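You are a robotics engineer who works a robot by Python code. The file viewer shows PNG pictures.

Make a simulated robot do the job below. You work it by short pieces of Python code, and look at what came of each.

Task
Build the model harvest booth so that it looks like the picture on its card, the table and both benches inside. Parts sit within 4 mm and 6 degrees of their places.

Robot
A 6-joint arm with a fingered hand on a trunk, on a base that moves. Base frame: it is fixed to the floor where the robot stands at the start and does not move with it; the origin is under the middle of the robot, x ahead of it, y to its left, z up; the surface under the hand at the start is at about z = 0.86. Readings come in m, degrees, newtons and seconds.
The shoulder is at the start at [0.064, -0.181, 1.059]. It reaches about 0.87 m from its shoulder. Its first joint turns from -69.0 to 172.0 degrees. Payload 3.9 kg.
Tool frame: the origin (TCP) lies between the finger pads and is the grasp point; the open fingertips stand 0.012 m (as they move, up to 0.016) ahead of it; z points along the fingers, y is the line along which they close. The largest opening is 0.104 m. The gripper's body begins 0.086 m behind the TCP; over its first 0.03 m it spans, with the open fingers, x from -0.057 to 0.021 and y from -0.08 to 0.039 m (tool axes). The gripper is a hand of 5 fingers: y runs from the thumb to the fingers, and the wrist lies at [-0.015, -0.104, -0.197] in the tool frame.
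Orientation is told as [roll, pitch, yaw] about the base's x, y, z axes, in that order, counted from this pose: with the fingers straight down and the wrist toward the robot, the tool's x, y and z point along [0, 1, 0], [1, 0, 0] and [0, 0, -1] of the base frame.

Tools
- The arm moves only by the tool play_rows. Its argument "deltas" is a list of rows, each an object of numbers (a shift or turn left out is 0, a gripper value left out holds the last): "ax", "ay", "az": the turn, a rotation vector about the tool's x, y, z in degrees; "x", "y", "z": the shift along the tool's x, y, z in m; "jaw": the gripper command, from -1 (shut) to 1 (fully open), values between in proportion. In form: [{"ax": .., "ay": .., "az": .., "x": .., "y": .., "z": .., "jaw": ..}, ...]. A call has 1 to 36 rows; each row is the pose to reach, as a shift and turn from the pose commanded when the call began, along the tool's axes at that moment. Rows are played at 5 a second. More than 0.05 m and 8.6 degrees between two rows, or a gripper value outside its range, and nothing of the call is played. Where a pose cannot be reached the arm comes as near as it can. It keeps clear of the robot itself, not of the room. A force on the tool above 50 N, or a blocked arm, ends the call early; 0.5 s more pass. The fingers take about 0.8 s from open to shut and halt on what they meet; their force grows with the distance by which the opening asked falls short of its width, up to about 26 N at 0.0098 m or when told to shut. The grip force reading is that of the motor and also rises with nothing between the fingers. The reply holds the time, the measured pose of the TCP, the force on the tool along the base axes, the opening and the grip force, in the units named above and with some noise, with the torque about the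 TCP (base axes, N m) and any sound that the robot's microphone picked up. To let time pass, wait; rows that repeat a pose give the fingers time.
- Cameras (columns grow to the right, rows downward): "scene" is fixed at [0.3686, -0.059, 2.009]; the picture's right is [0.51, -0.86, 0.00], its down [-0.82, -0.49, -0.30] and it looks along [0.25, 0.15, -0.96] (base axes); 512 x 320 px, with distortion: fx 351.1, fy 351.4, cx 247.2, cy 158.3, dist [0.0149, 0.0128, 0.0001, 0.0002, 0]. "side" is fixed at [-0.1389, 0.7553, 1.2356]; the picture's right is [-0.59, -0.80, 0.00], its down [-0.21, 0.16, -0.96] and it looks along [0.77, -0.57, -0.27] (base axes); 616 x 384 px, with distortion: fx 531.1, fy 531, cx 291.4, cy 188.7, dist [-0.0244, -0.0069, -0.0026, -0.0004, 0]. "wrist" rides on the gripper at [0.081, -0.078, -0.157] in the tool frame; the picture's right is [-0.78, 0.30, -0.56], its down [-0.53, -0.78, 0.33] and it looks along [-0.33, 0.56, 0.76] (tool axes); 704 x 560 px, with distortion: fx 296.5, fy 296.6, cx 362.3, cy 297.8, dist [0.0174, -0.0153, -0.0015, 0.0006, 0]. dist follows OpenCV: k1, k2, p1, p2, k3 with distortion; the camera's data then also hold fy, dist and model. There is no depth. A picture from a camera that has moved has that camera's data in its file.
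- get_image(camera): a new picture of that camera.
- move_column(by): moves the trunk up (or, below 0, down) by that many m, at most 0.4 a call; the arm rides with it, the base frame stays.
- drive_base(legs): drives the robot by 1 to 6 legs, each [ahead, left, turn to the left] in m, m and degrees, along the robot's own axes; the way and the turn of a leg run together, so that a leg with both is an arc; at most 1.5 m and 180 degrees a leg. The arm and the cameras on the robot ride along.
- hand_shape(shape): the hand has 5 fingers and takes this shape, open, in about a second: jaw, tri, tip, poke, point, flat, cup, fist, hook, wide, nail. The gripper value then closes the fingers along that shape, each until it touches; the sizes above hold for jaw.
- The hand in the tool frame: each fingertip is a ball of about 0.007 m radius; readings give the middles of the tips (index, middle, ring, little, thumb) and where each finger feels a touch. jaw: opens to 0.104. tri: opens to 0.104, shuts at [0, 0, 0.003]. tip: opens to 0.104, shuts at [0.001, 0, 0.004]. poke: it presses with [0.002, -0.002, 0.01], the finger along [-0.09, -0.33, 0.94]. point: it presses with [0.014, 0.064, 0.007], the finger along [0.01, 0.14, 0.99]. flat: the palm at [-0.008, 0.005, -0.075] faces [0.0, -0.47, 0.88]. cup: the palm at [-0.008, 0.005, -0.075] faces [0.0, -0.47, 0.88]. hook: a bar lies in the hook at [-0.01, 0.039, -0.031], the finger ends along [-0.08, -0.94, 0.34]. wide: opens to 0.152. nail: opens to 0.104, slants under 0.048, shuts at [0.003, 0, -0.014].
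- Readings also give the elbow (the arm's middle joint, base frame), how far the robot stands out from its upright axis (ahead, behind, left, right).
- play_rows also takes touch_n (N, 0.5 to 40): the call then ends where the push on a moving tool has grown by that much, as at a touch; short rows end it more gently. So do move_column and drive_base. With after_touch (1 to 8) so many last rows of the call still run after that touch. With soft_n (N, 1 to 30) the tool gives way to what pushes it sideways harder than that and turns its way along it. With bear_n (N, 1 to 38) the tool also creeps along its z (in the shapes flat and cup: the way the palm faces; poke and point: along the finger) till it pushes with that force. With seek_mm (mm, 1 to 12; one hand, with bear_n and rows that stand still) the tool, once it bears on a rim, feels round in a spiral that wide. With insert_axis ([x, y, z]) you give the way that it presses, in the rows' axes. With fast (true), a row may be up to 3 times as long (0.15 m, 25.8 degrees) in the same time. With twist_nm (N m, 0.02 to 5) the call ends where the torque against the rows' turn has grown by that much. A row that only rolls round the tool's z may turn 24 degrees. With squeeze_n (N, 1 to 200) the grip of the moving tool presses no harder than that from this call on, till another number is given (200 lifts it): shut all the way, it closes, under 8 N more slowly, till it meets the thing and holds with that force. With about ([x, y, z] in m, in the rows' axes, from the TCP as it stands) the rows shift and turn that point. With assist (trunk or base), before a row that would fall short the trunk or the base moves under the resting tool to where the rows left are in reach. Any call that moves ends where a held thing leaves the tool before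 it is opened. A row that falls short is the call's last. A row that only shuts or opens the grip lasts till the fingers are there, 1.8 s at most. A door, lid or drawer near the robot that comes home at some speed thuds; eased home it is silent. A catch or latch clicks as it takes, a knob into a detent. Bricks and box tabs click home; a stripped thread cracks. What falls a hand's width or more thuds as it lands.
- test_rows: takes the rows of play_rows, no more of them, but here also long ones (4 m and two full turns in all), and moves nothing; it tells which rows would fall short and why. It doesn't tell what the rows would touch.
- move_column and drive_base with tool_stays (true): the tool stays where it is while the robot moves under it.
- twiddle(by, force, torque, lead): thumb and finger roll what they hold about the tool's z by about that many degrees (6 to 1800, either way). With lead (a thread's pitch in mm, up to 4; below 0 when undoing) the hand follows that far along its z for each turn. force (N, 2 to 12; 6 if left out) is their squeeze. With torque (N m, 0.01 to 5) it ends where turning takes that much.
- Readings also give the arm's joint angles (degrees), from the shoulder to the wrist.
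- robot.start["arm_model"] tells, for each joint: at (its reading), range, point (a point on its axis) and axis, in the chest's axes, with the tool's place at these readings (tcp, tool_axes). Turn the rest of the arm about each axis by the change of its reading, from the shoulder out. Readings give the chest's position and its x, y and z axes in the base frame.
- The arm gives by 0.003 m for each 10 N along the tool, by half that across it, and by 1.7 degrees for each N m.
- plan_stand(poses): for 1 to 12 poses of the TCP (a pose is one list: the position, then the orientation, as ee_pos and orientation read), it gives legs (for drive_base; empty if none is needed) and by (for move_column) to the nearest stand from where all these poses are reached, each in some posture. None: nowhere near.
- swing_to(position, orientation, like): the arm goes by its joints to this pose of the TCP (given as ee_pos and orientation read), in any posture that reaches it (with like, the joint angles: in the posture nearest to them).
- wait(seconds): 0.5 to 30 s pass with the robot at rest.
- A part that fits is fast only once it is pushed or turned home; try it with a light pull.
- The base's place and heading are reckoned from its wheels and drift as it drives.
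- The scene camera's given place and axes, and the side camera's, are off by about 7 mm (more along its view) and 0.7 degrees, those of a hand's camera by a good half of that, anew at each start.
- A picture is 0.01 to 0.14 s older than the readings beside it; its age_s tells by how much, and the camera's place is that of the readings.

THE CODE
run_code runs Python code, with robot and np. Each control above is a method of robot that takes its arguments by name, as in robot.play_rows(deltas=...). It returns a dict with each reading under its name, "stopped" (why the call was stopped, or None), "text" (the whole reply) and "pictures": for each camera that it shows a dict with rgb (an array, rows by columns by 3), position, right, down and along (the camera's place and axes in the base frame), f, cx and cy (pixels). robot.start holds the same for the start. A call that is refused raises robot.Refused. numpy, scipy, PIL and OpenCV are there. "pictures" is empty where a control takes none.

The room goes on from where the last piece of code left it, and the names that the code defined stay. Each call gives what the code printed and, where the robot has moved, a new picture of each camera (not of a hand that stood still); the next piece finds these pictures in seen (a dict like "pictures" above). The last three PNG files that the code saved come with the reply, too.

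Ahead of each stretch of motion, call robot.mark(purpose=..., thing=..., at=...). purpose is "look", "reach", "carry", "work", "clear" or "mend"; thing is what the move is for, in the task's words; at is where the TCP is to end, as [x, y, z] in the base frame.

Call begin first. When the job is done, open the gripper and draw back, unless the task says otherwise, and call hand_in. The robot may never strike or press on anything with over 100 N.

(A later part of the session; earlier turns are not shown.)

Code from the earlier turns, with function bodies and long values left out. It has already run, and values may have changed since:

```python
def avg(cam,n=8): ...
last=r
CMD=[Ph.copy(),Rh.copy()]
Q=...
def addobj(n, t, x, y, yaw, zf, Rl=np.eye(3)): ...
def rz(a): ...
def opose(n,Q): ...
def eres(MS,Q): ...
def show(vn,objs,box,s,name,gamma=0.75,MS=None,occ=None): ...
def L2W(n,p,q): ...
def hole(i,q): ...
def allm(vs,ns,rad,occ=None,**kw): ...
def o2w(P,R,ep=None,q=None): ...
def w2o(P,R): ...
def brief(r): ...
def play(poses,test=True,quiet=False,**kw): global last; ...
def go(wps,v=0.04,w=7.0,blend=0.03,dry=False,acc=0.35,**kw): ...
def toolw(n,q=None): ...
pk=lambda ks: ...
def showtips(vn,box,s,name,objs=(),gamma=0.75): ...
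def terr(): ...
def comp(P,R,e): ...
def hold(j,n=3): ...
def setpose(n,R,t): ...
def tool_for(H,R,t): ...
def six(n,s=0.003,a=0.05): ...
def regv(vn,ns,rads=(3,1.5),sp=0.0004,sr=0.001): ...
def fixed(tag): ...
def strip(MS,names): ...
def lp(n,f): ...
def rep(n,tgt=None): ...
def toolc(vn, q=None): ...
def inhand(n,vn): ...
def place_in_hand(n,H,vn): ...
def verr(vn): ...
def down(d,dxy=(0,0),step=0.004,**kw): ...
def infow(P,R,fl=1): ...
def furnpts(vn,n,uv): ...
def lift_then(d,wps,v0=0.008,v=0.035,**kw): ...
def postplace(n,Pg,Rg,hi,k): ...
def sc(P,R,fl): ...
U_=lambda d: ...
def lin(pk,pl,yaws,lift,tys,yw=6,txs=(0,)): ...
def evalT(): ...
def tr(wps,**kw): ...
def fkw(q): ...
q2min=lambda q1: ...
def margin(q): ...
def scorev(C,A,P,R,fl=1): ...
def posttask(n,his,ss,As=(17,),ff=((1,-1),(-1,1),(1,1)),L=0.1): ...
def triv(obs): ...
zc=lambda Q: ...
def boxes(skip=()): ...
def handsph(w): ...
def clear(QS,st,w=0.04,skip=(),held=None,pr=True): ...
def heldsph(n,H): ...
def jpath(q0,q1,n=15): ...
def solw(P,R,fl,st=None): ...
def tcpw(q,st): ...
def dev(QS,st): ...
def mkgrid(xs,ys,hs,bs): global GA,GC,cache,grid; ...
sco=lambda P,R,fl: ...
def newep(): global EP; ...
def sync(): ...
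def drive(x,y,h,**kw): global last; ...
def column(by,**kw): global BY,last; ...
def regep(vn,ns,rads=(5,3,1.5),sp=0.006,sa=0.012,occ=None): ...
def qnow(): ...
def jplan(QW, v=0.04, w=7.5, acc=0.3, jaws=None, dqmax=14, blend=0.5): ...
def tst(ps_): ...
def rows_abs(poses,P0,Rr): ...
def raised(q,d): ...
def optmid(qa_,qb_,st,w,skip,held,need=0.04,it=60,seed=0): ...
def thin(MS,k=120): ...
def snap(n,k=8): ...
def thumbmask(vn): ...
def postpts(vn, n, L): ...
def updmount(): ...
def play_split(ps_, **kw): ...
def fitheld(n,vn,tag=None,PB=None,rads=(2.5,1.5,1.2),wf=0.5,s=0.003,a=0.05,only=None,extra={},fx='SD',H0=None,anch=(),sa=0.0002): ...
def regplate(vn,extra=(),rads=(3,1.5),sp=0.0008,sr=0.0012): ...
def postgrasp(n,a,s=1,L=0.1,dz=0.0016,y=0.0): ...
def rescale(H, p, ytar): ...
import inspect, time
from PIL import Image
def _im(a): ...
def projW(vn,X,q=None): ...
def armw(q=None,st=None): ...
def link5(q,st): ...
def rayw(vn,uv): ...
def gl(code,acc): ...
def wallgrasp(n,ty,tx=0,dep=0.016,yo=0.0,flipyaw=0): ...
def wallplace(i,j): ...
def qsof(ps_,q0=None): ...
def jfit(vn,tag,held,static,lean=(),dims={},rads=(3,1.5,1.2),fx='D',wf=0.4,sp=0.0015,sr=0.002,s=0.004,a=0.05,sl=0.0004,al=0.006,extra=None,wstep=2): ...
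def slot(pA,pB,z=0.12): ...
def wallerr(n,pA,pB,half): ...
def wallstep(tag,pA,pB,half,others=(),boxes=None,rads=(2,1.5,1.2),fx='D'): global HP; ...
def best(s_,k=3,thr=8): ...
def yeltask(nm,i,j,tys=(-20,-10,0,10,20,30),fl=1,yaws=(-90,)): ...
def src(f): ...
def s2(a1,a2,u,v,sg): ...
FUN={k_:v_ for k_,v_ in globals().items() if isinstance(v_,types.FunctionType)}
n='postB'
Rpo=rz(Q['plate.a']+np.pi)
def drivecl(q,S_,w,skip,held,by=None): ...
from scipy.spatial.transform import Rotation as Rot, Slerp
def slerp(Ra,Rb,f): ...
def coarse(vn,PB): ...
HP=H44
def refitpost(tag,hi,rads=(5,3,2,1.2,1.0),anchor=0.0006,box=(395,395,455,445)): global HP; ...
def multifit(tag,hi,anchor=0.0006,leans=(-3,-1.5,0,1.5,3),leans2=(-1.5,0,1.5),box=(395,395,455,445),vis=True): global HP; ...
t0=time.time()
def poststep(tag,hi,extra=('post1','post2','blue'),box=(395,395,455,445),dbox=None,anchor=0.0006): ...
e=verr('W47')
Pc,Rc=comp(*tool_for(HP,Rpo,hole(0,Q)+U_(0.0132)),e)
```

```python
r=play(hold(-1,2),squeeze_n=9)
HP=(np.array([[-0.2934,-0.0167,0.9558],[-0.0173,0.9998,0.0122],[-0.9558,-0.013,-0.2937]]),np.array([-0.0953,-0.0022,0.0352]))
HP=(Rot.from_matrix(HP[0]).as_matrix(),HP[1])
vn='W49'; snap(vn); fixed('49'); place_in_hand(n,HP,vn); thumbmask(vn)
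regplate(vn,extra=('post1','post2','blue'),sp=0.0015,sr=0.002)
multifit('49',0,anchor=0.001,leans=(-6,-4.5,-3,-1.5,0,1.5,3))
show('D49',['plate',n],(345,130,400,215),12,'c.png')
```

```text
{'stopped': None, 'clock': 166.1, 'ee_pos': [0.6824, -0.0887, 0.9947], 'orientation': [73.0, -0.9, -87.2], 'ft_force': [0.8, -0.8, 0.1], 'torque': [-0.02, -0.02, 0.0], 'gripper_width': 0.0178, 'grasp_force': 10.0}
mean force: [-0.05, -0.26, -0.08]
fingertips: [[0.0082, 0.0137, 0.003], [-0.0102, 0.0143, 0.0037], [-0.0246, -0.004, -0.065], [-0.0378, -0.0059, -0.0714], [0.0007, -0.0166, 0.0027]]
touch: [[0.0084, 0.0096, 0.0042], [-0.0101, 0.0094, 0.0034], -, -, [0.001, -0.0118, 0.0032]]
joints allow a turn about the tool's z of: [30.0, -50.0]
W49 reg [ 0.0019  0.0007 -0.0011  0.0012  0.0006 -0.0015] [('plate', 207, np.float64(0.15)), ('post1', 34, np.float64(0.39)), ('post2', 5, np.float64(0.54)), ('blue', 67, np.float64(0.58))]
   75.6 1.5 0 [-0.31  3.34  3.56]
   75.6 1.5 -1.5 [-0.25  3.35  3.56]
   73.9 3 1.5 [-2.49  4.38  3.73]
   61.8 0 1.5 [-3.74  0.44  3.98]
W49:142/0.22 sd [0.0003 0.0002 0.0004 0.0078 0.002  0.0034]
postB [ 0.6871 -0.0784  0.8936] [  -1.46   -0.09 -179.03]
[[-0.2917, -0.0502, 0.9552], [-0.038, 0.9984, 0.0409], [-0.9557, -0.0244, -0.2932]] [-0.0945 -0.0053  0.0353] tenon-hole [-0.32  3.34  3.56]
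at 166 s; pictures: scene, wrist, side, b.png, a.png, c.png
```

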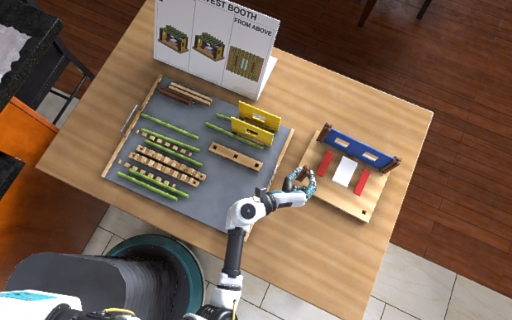

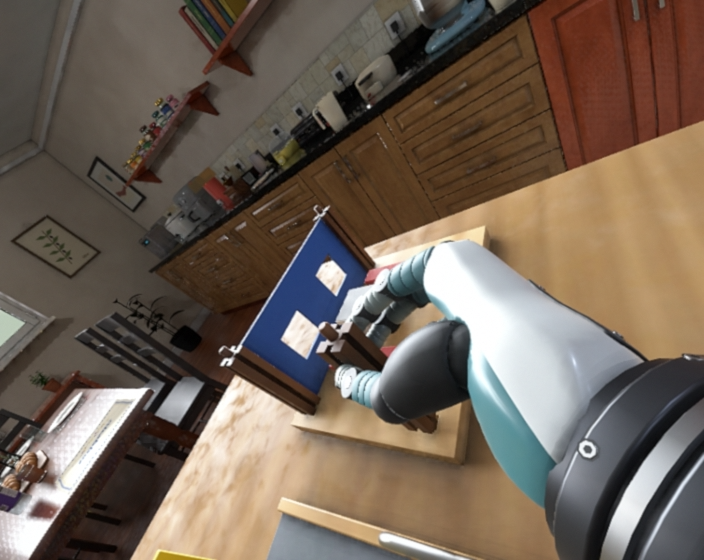

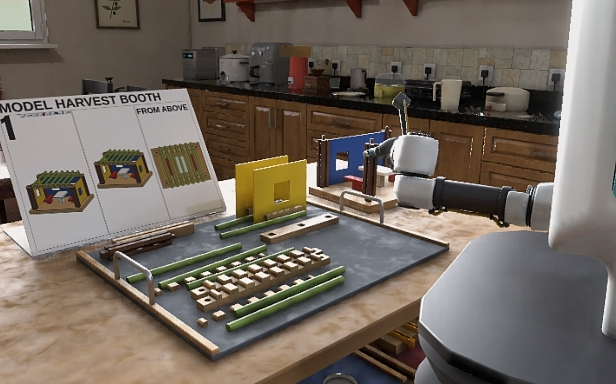

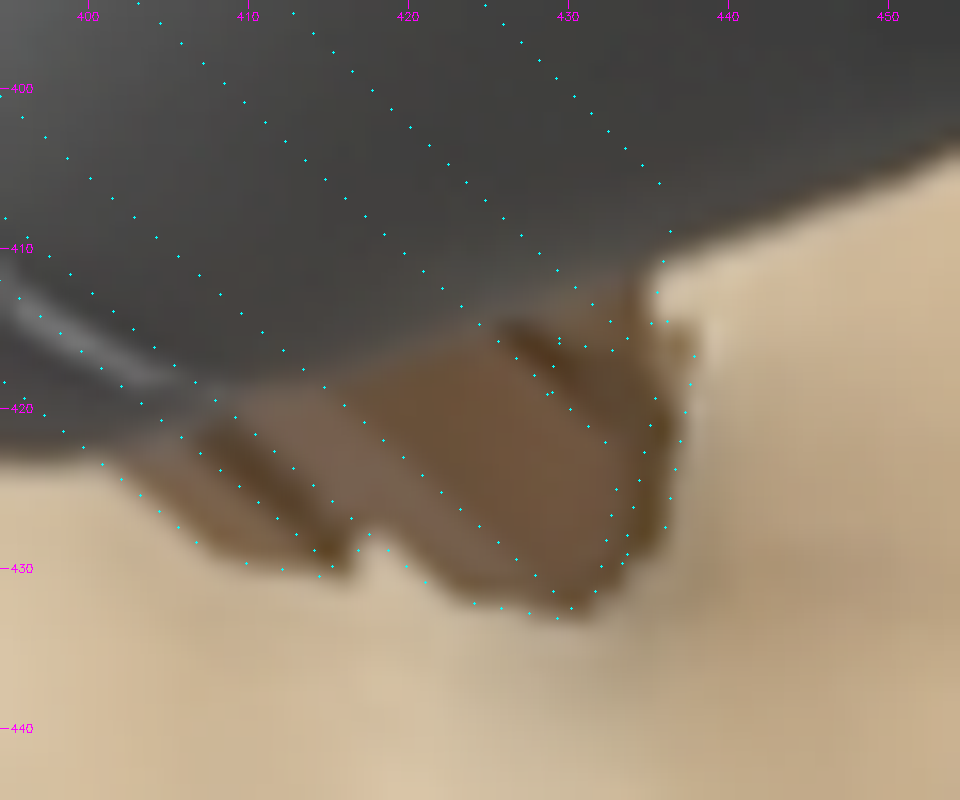

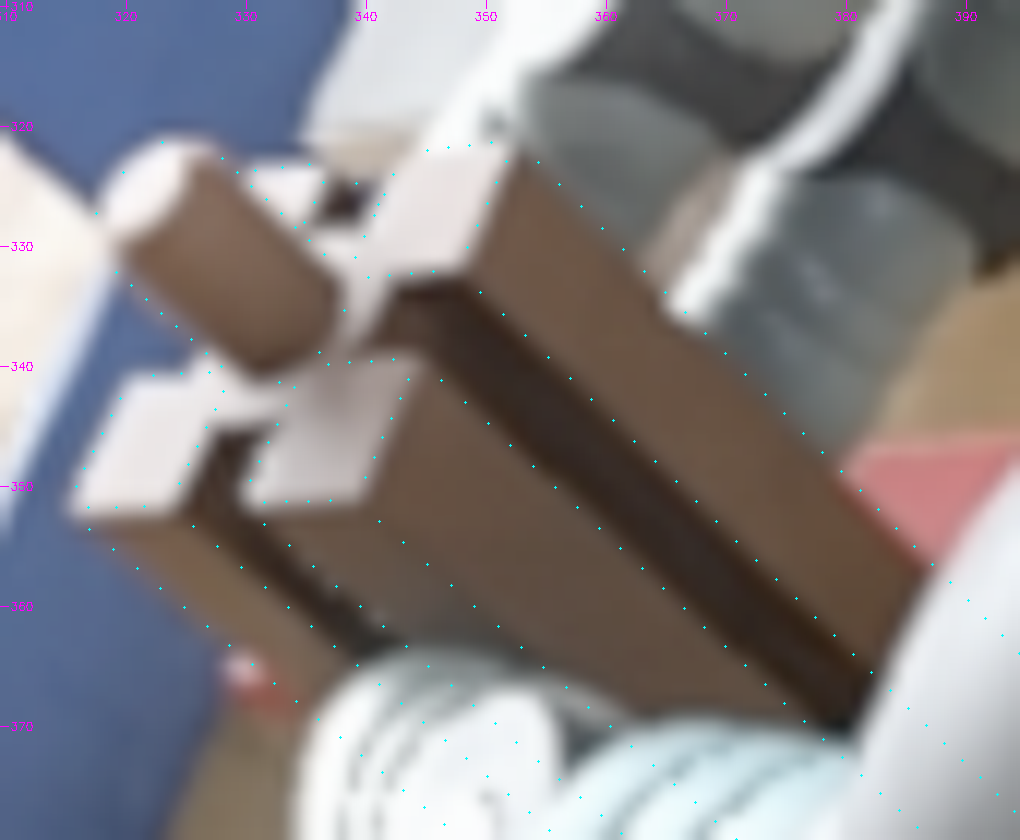

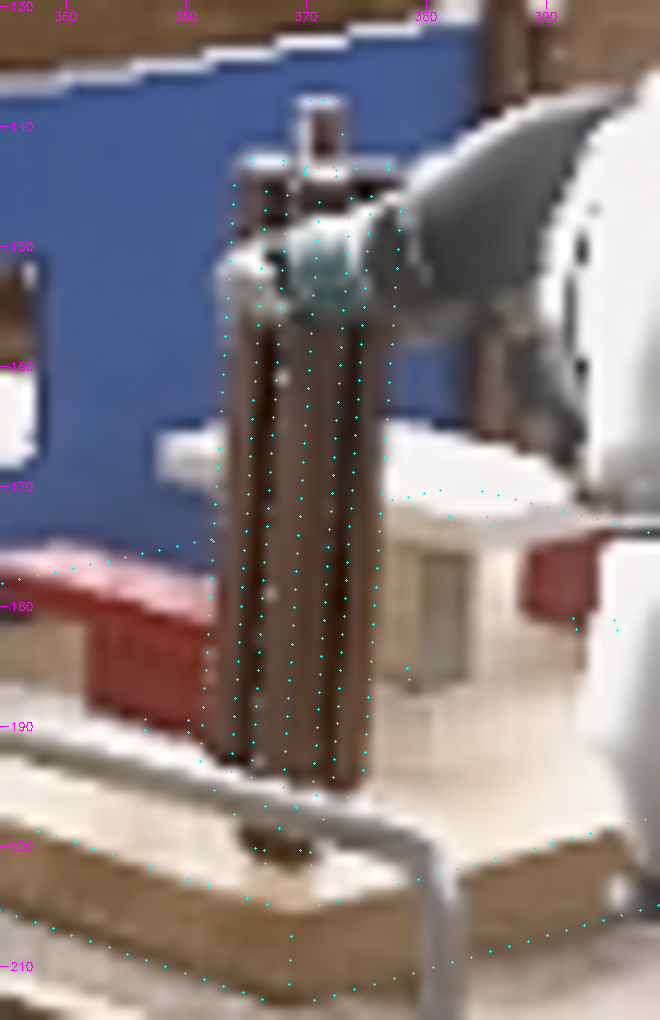

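```python
e=verr('W49')
Pc,Rc=comp(*tool_for(HP,Rpo,hole(0,Q)+U_(0.0126)),e)
r=go([(Pc,Rc,-1)],v=0.004,w=1.0)
poststep('50',0,dbox=(345,130,400,215))
```

```text
rows 4 margin 11 slack 0.144 elbow z 0.998 max dq 2 err 0.0000 end q [  1.  41.   0.  89. -35. -56. 161.]
{'stopped': None, 'clock': 167.4, 'ee_pos': [0.6848, -0.0891, 0.992], 'orientation': [73.0, -2.3, -86.8], 'ft_force': [-0.3, -0.2, -0.7], 'torque': [-0.04, -0.01, 0.02], 'gripper_width': 0.0175, 'grasp_force': 8.6}
fingertips: [[0.0093, 0.0132, 0.0044], [-0.0089, 0.015, 0.0027], [-0.0246, -0.004, -0.065], [-0.0378, -0.0059, -0.0714], [0.0006, -0.0175, 0.0033]]
touch: [[0.0088, 0.0097, 0.0032], [-0.0093, 0.0101, 0.0042], -, -, [-0.0002, -0.012, 0.0026]]
joints allow a turn about the tool's z of: [30.0, -40.0]
W50 reg [ 0.0008 -0.0002 -0.0001 -0.0003  0.0002 -0.0028] [('plate', 191, np.float64(0.19)), ('post1', 35, np.float64(0.44)), ('post2', 5, np.float64(0.56)), ('blue', 66, np.float64(0.68))]
   70.7 -1.5 0 [ 0.68 -4.11  1.57]
   70.5 -3 0 [ 0.75 -4.21  1.59]
   70.1 -3 -1.5 [ 0.89 -4.25  1.6 ]
   66.9 -1.5 1.5 [-1.16 -3.48  1.57]
W50:128/0.19 sd [0.0003 0.0002 0.0003 0.0078 0.0016 0.0029]
postB [ 0.6881 -0.0852  0.8917] [   2.32    0.17 -177.55]
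[[-0.2923, -0.0047, 0.9563], [-0.0211, 0.9998, -0.0015], [-0.9561, -0.0206, -0.2924]] [-0.0948 -0.0011  0.0351] tenon-hole [ 0.73 -4.19  1.59]
at 167 s; pictures: scene, wrist, side, b.png, a.png, c.png
```

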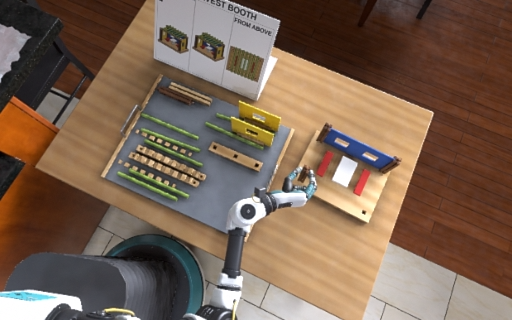

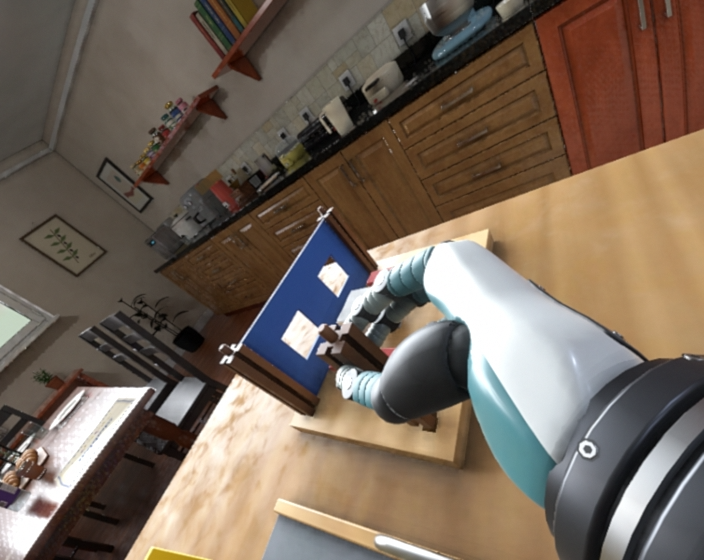

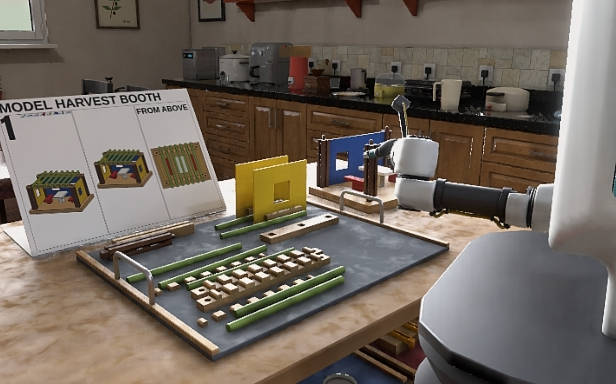

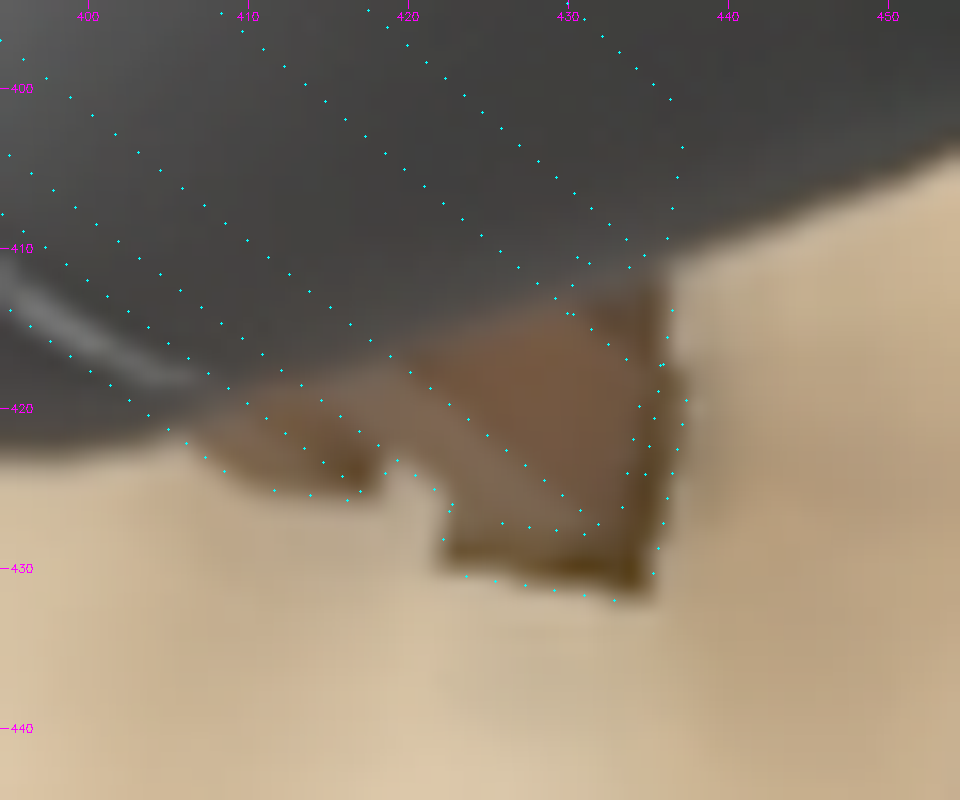

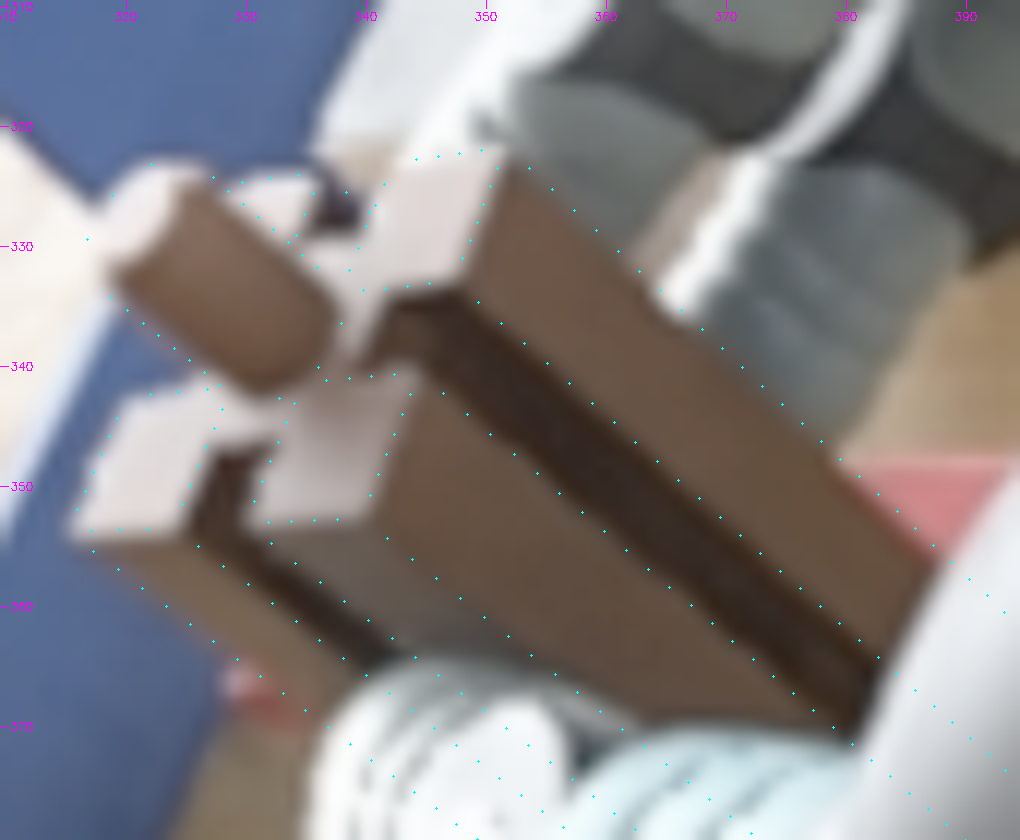

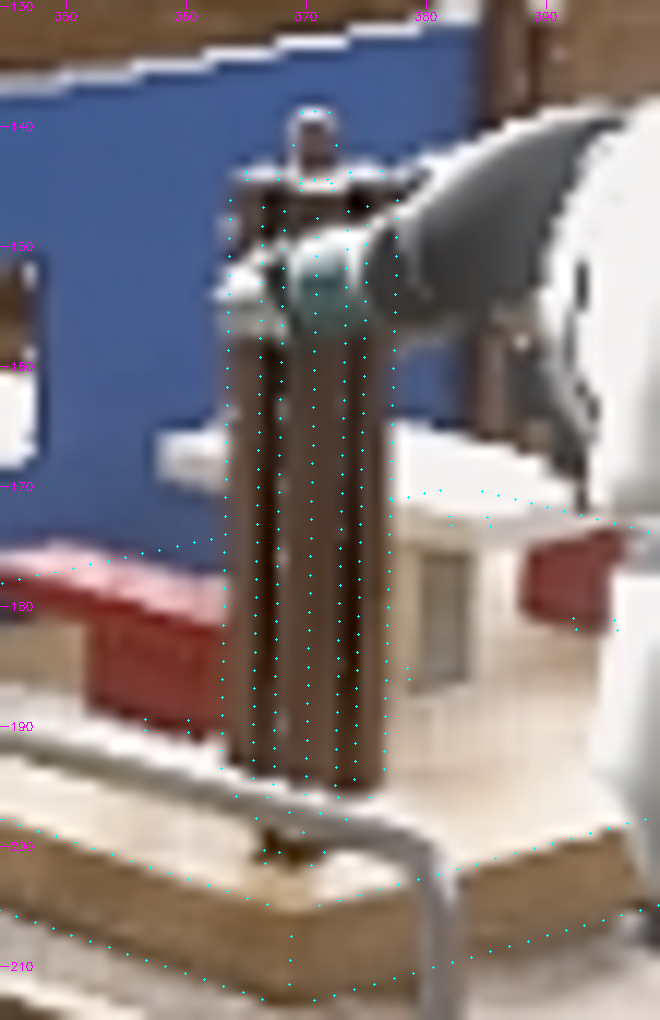

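```python
def quick(k=2):
    c=avg('wrist',k); return np.asarray(c['rgb'],float)
ims=[quick()]
for i in range(4):
    r=robot.wait(seconds=0.5); ims.append(quick())
    print(r['clock'],r['grasp_force'],r['gripper_width'],np.round(np.array(r['fingertips'])[[0,1,4]]*1000,1).tolist())
row=np.concatenate([im[400:445,395:450] for im in ims],axis=1)
Image.fromarray(np.clip(255*(row/255)**0.6,0,255).astype(np.uint8)).resize((row.shape[1]*6,row.shape[0]*6),Image.BICUBIC).save('a.png')
```

```text
167.9 9.0 0.0175 [[9.3, 13.2, 4.4], [-8.9, 15.0, 2.7], [0.6, -17.5, 3.3]]
168.4 8.8 0.0175 [[9.3, 13.2, 4.4], [-8.9, 15.0, 2.7], [0.6, -17.5, 3.3]]
168.9 9.4 0.0175 [[9.3, 13.2, 4.4], [-8.9, 15.0, 2.7], [0.6, -17.5, 3.3]]
169.4 9.0 0.0175 [[9.3, 13.2, 4.4], [-8.9, 15.0, 2.7], [0.6, -17.5, 3.3]]
at 169 s; pictures: scene, wrist, side, a.png
```

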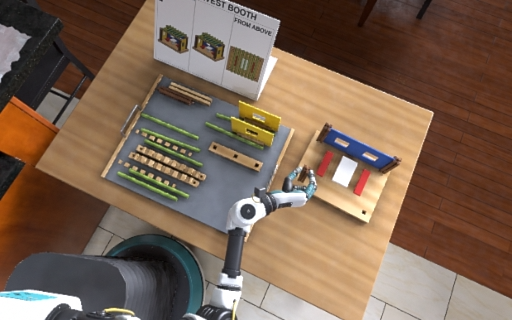

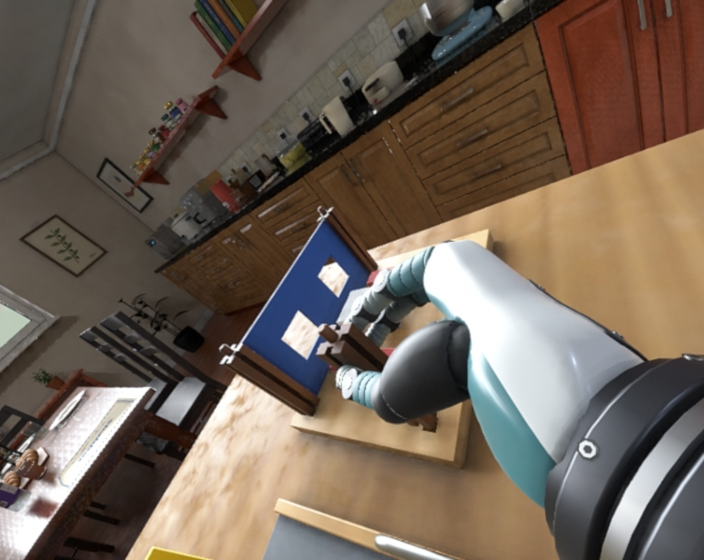

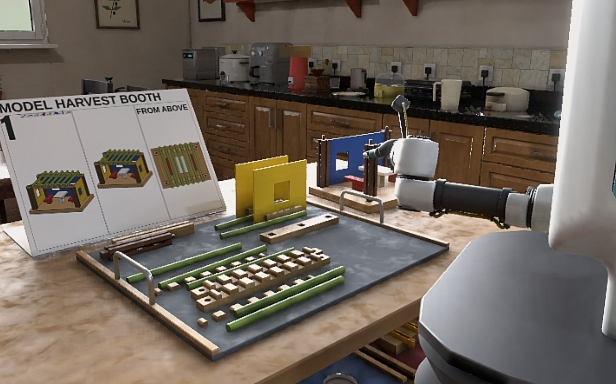

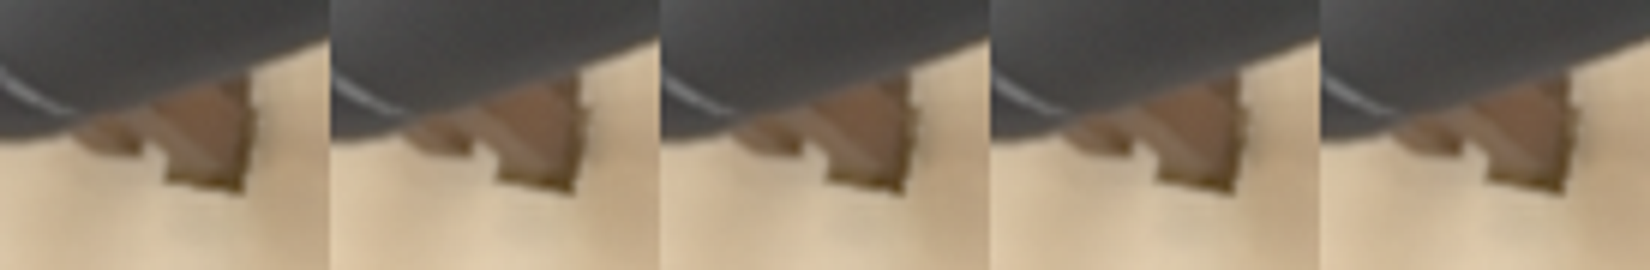

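```python
e=verr('W50')
Pc,Rc=comp(*tool_for(HP,Rpo,hole(0,Q)+U_(0.0124)),e)
r=go([(Pc,Rc,-1)],v=0.003,w=0.7)
poststep('51',0,dbox=(345,130,400,215))
```

```text
rows 6 margin 11 slack 0.144 elbow z 0.998 max dq 1 err 0.0000 end q [  2.  42.   0.  90. -32. -57. 161.]
{'stopped': None, 'clock': 170.9, 'ee_pos': [0.6832, -0.0899, 0.9924], 'orientation': [73.0, 0.0, -87.0], 'ft_force': [-0.4, -0.2, -1.5], 'torque': [-0.02, -0.02, 0.0], 'gripper_width': 0.0175, 'grasp_force': 8.9}
fingertips: [[0.0093, 0.0132, 0.0044], [-0.0089, 0.015, 0.0027], [-0.0246, -0.004, -0.065], [-0.0378, -0.0059, -0.0714], [0.0006, -0.0175, 0.0033]]
touch: [[0.0085, 0.0098, 0.0043], [-0.0089, 0.0105, 0.0042], -, -, [-0.0006, -0.0124, 0.0033]]
joints allow a turn about the tool's z of: [30.0, -50.0]
W51 reg [ 0.0015 -0.     -0.0008  0.0003  0.0014 -0.0015] [('plate', 215, np.float64(0.16)), ('post1', 39, np.float64(0.51)), ('post2', 5, np.float64(0.55)), ('blue', 68, np.float64(0.55))]
   67.7 0 -1.5 [ 0.11 -0.6   1.85]
   66.9 0 0 [-0.68 -0.46  1.84]
   65.6 0 1.5 [-1.41 -0.25  1.87]
   57.1 -1.5 -1.5 [ 1.1  -1.51  1.87]
W51:120/0.21 sd [0.0003 0.0001 0.0003 0.008  0.0016 0.003 ]
postB [ 0.6871 -0.082   0.8919] [   0.19   -0.09 -177.67]
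[[-0.2919, -0.0024, 0.9565], [-0.0183, 0.9998, -0.0031], [-0.9563, -0.0184, -0.2918]] [-0.0948 -0.0011  0.0349] tenon-hole [-0.32 -0.54  1.83]
at 171 s; pictures: scene, wrist, side, b.png, a.png, c.png
```

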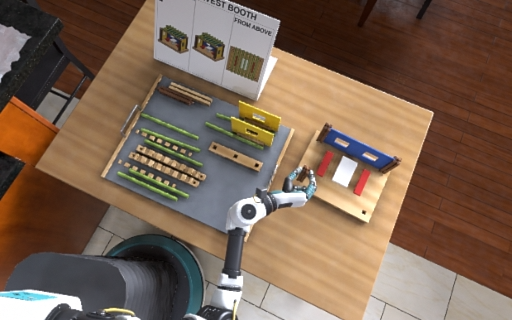

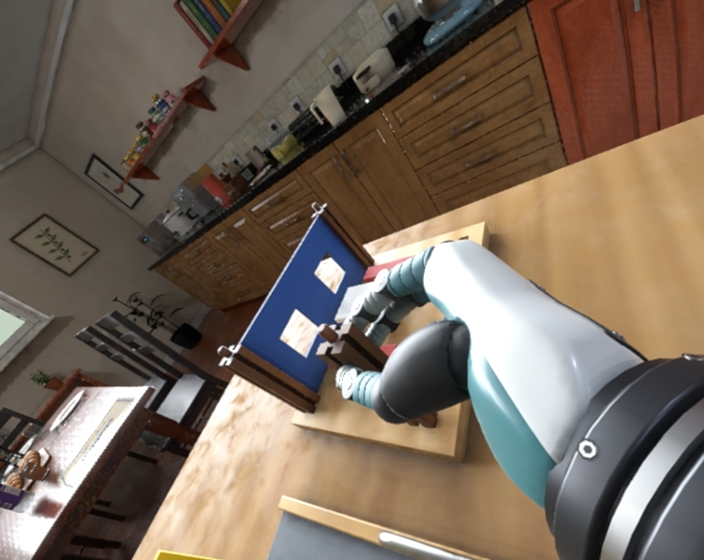

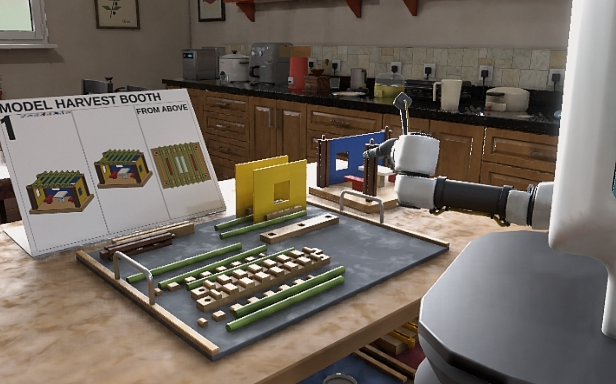

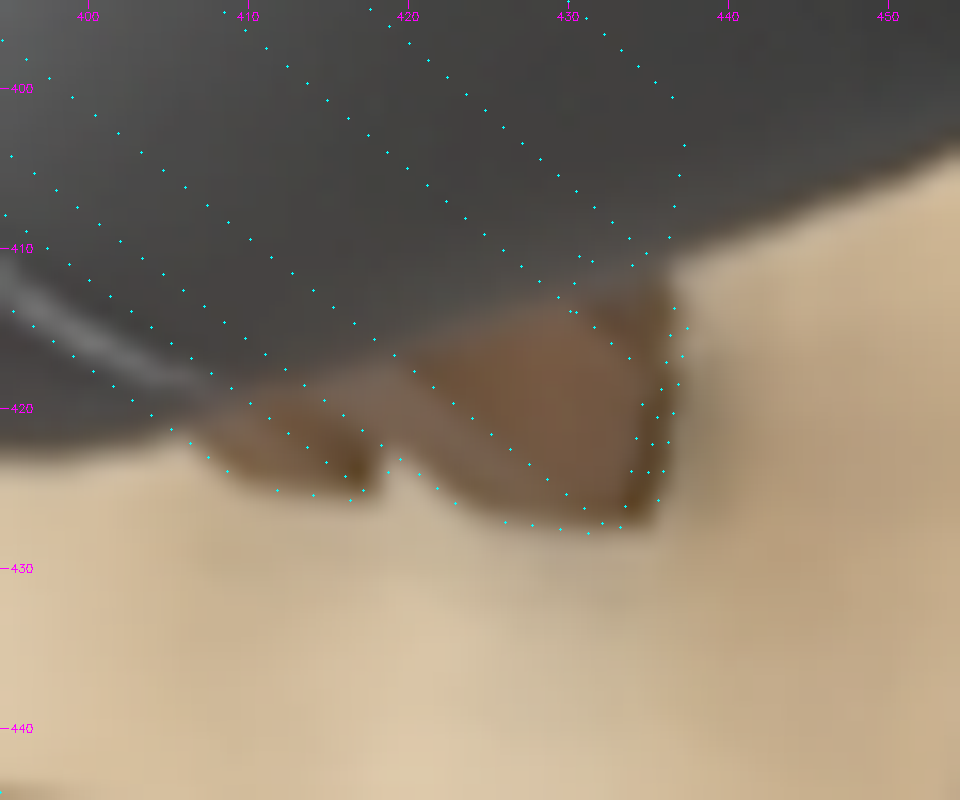

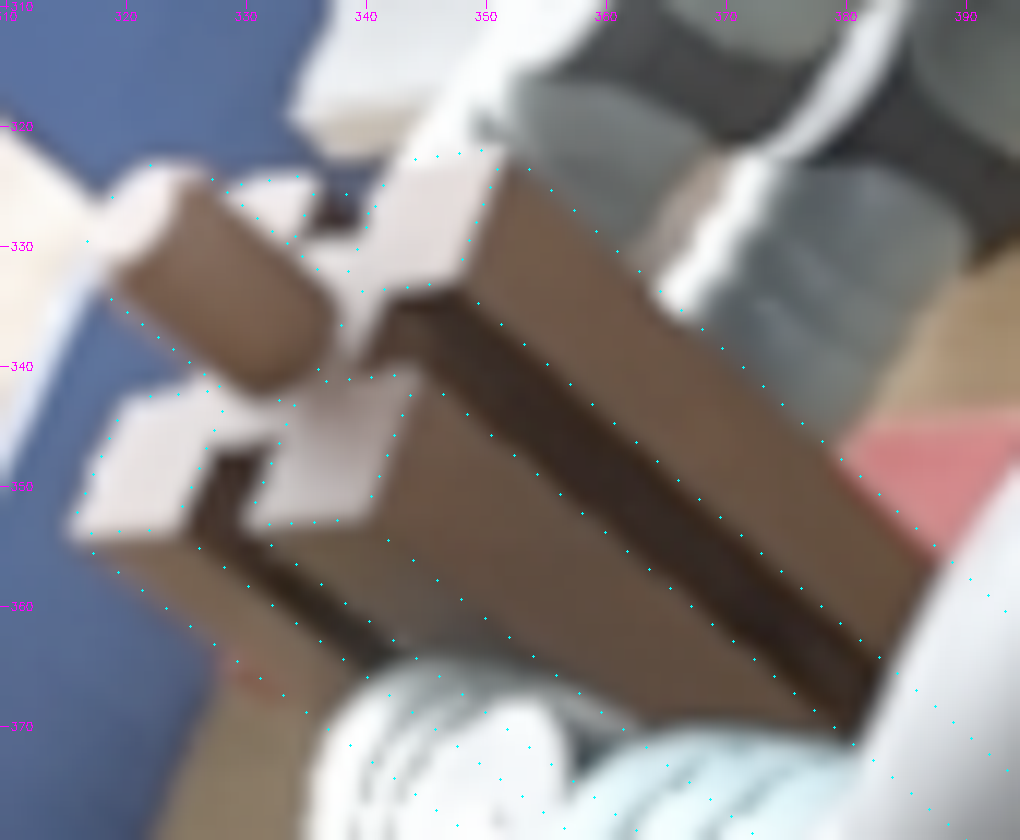

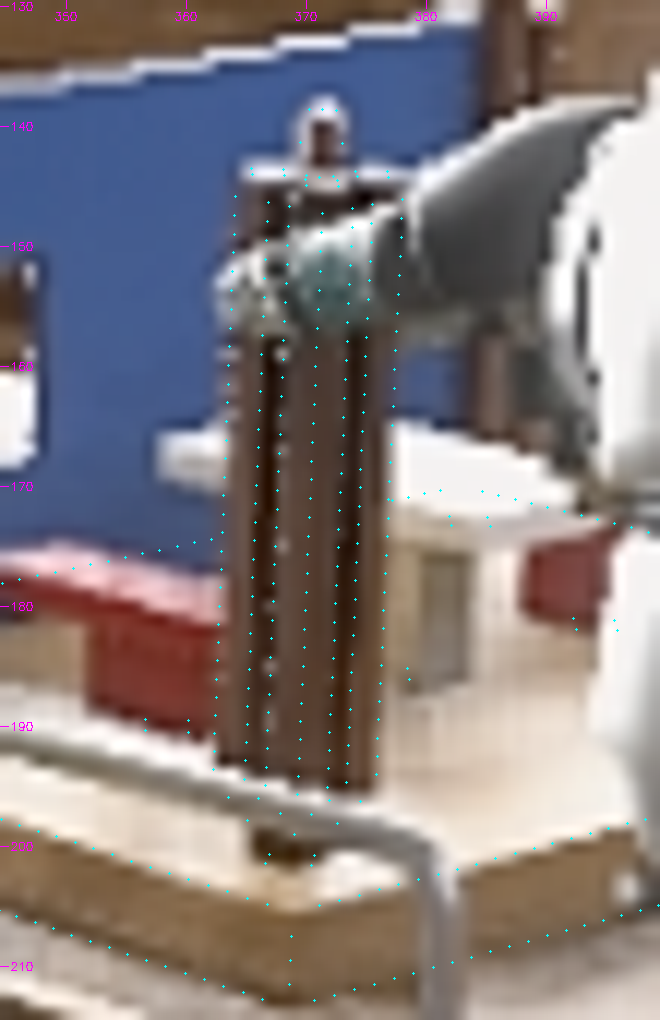

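```python
print(last['clock'], last['ee_pos'])
z0=last['ee_pos'][2]
P0,Rr=o2w(*CMD)
d_=np.array([0.0003,0.0005,0])
ps_=[(*w2o(P0+d_-U_(z),Rr),-1) for z in (0.0005,0.002,0.004,0.0065,0.009,0.0115,0.0135,0.0155)]
r=play(ps_,touch_n=3.5)
print(last['stopped'], z0-last['ee_pos'][2], last['ft_force'])
poststep('52',0,dbox=(345,130,400,215))
```

```text
170.9 [0.6832, -0.0899, 0.9924]
{'stopped': "stopped in row 8: the force on the tool changed by as much as was asked; the commanded pose now lies on the row's line, as far along as the tool got", 'clock': 173.4, 'ee_pos': [0.6824, -0.0906, 0.9799], 'orientation': [73.0, -0.1, -87.0], 'ft_force': [0.6, 0.0, 0.3], 'torque': [-0.01, 0.02, 0.0], 'gripper_width': 0.0181, 'grasp_force': 9.0}
fingertips: [[0.0083, 0.0137, 0.0035], [-0.0089, 0.015, 0.0027], [-0.0246, -0.004, -0.065], [-0.0378, -0.0059, -0.0714], [0.0004, -0.0172, 0.0032]]
touch: [[0.0072, 0.01, 0.0046], [-0.0089, 0.01, 0.0031], -, -, [-0.0003, -0.0114, 0.0029]]
joints allow a turn about the tool's z of: [30.0, -40.0]
stopped in row 8: the force on the tool changed by as much as was asked; the commanded pose now lies on the row's line, as far along as the tool got
stopped in row 8: the force on the tool changed by as much as was asked; the commanded pose now lies on the row's line, as far along as the tool got 0.012499999999999956 [0.6, 0.0, 0.3]
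W52 reg [ 0.001   0.0008 -0.0007  0.0015  0.0016 -0.0029] [('plate', 220, np.float64(0.15)), ('post1', 39, np.float64(0.45)), ('post2', 4, np.float64(0.51)), ('blue', 65, np.float64(0.59))]
   74.6 0 0 [ -0.25   0.03 -10.46]
   74.6 0 -1.5 [ -0.21   0.04 -10.46]
   74.5 0 1.5 [ -0.23  -0.01 -10.46]
   67.8 1.5 1.5 [ -1.59   0.68 -10.51]
W52:129/0.18 sd [0.0003 0.0001 0.0003 0.0076 0.0016 0.0028]
postB [ 0.6871 -0.0814  0.8796] [   0.1     0.15 -178.43]
[[-0.2949, -0.0082, 0.9555], [-0.0325, 0.9995, -0.0015], [-0.955, -0.0315, -0.295]] [-0.0947 -0.0012  0.0351] tenon-hole [ -0.25   0.03 -10.46]
at 173 s; pictures: scene, wrist, side, b.png, a.png, c.png
```

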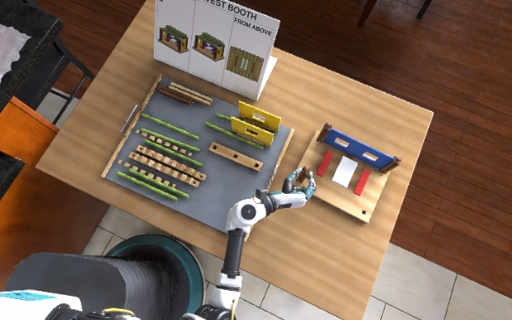

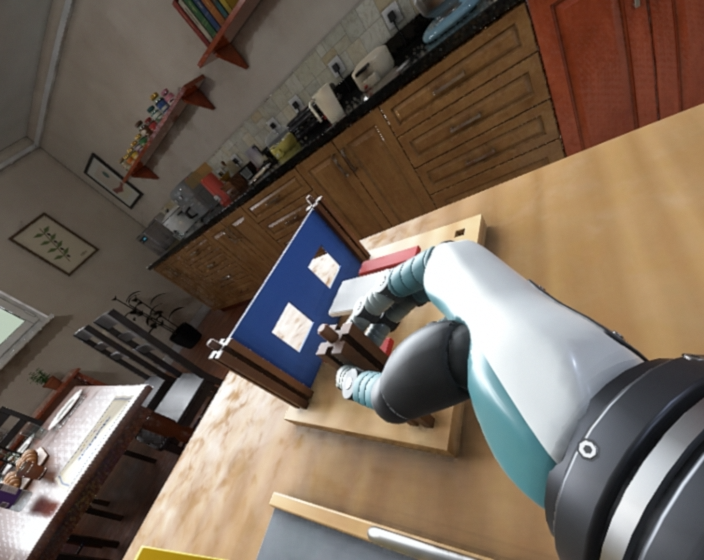

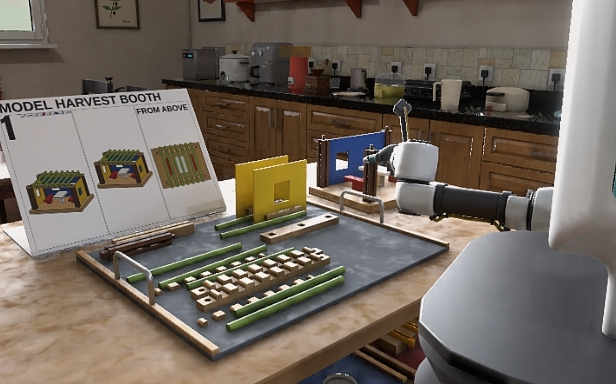

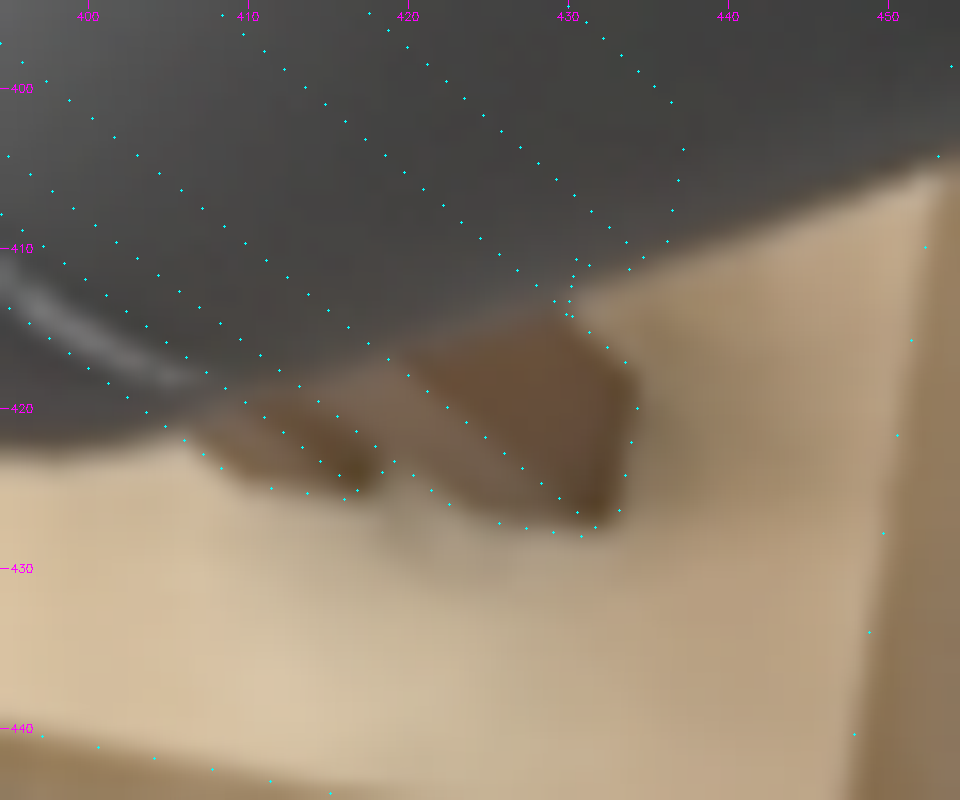

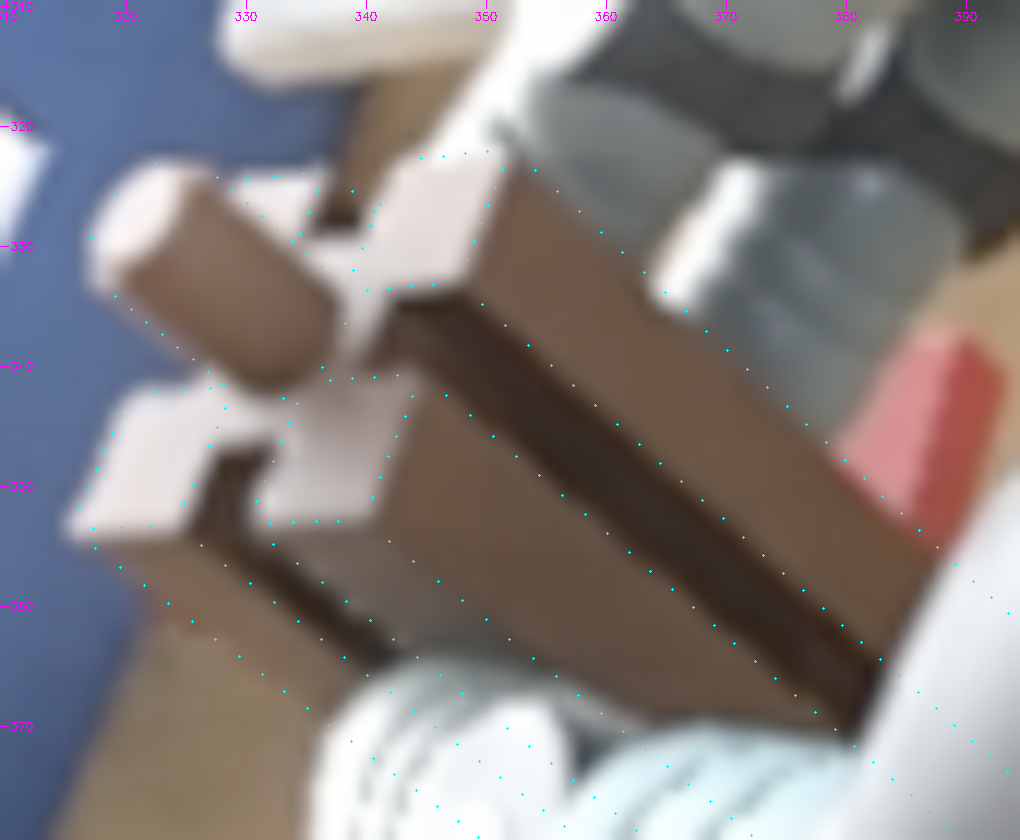

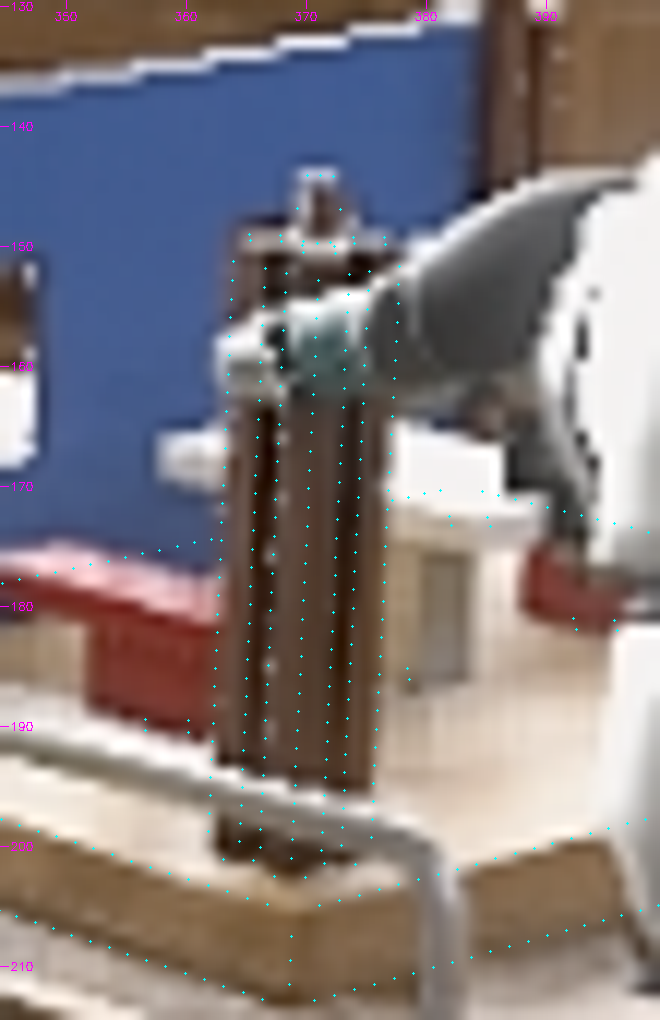

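```python
setpose('postB',rz(Q['plate.a']),hole(0,Q))
_prims0=FUN['prims']
def prims(t,Q):
    if t in('rackB','rackY'):
        L_=Q['rLB'] if t=='rackB' else Q['rLY']
        return [('box',(sg*(Q['rG']+Q['rW']),0,Q['rH']/2),(Q['rW'],L_,Q['rH']/2)) for sg in (1,-1)]
    return _prims0(t,Q)
Q.update(rG=0.003,rW=0.004,rH=0.02,rLB=0.075,rLY=0.05)
addobj('rackB','rackB',0.7667,0.4012,np.radians(6.13),lambda q:q['zt'])
print([Q['rackB.'+k] for k in ('x','y','a')])
show('W41',['rackB','postA'],(220,255,380,365),7,'a.png')
show('D44',['rackB','postA'],(85,205,210,270),9,'b.png')
show('W34',['rackB','postA'],(170,330,440,450),5,'c.png')
```

```text
[0.7667, 0.4012, np.float64(0.0018673047832925237)]
at 173 s; pictures: a.png, b.png, c.png
```

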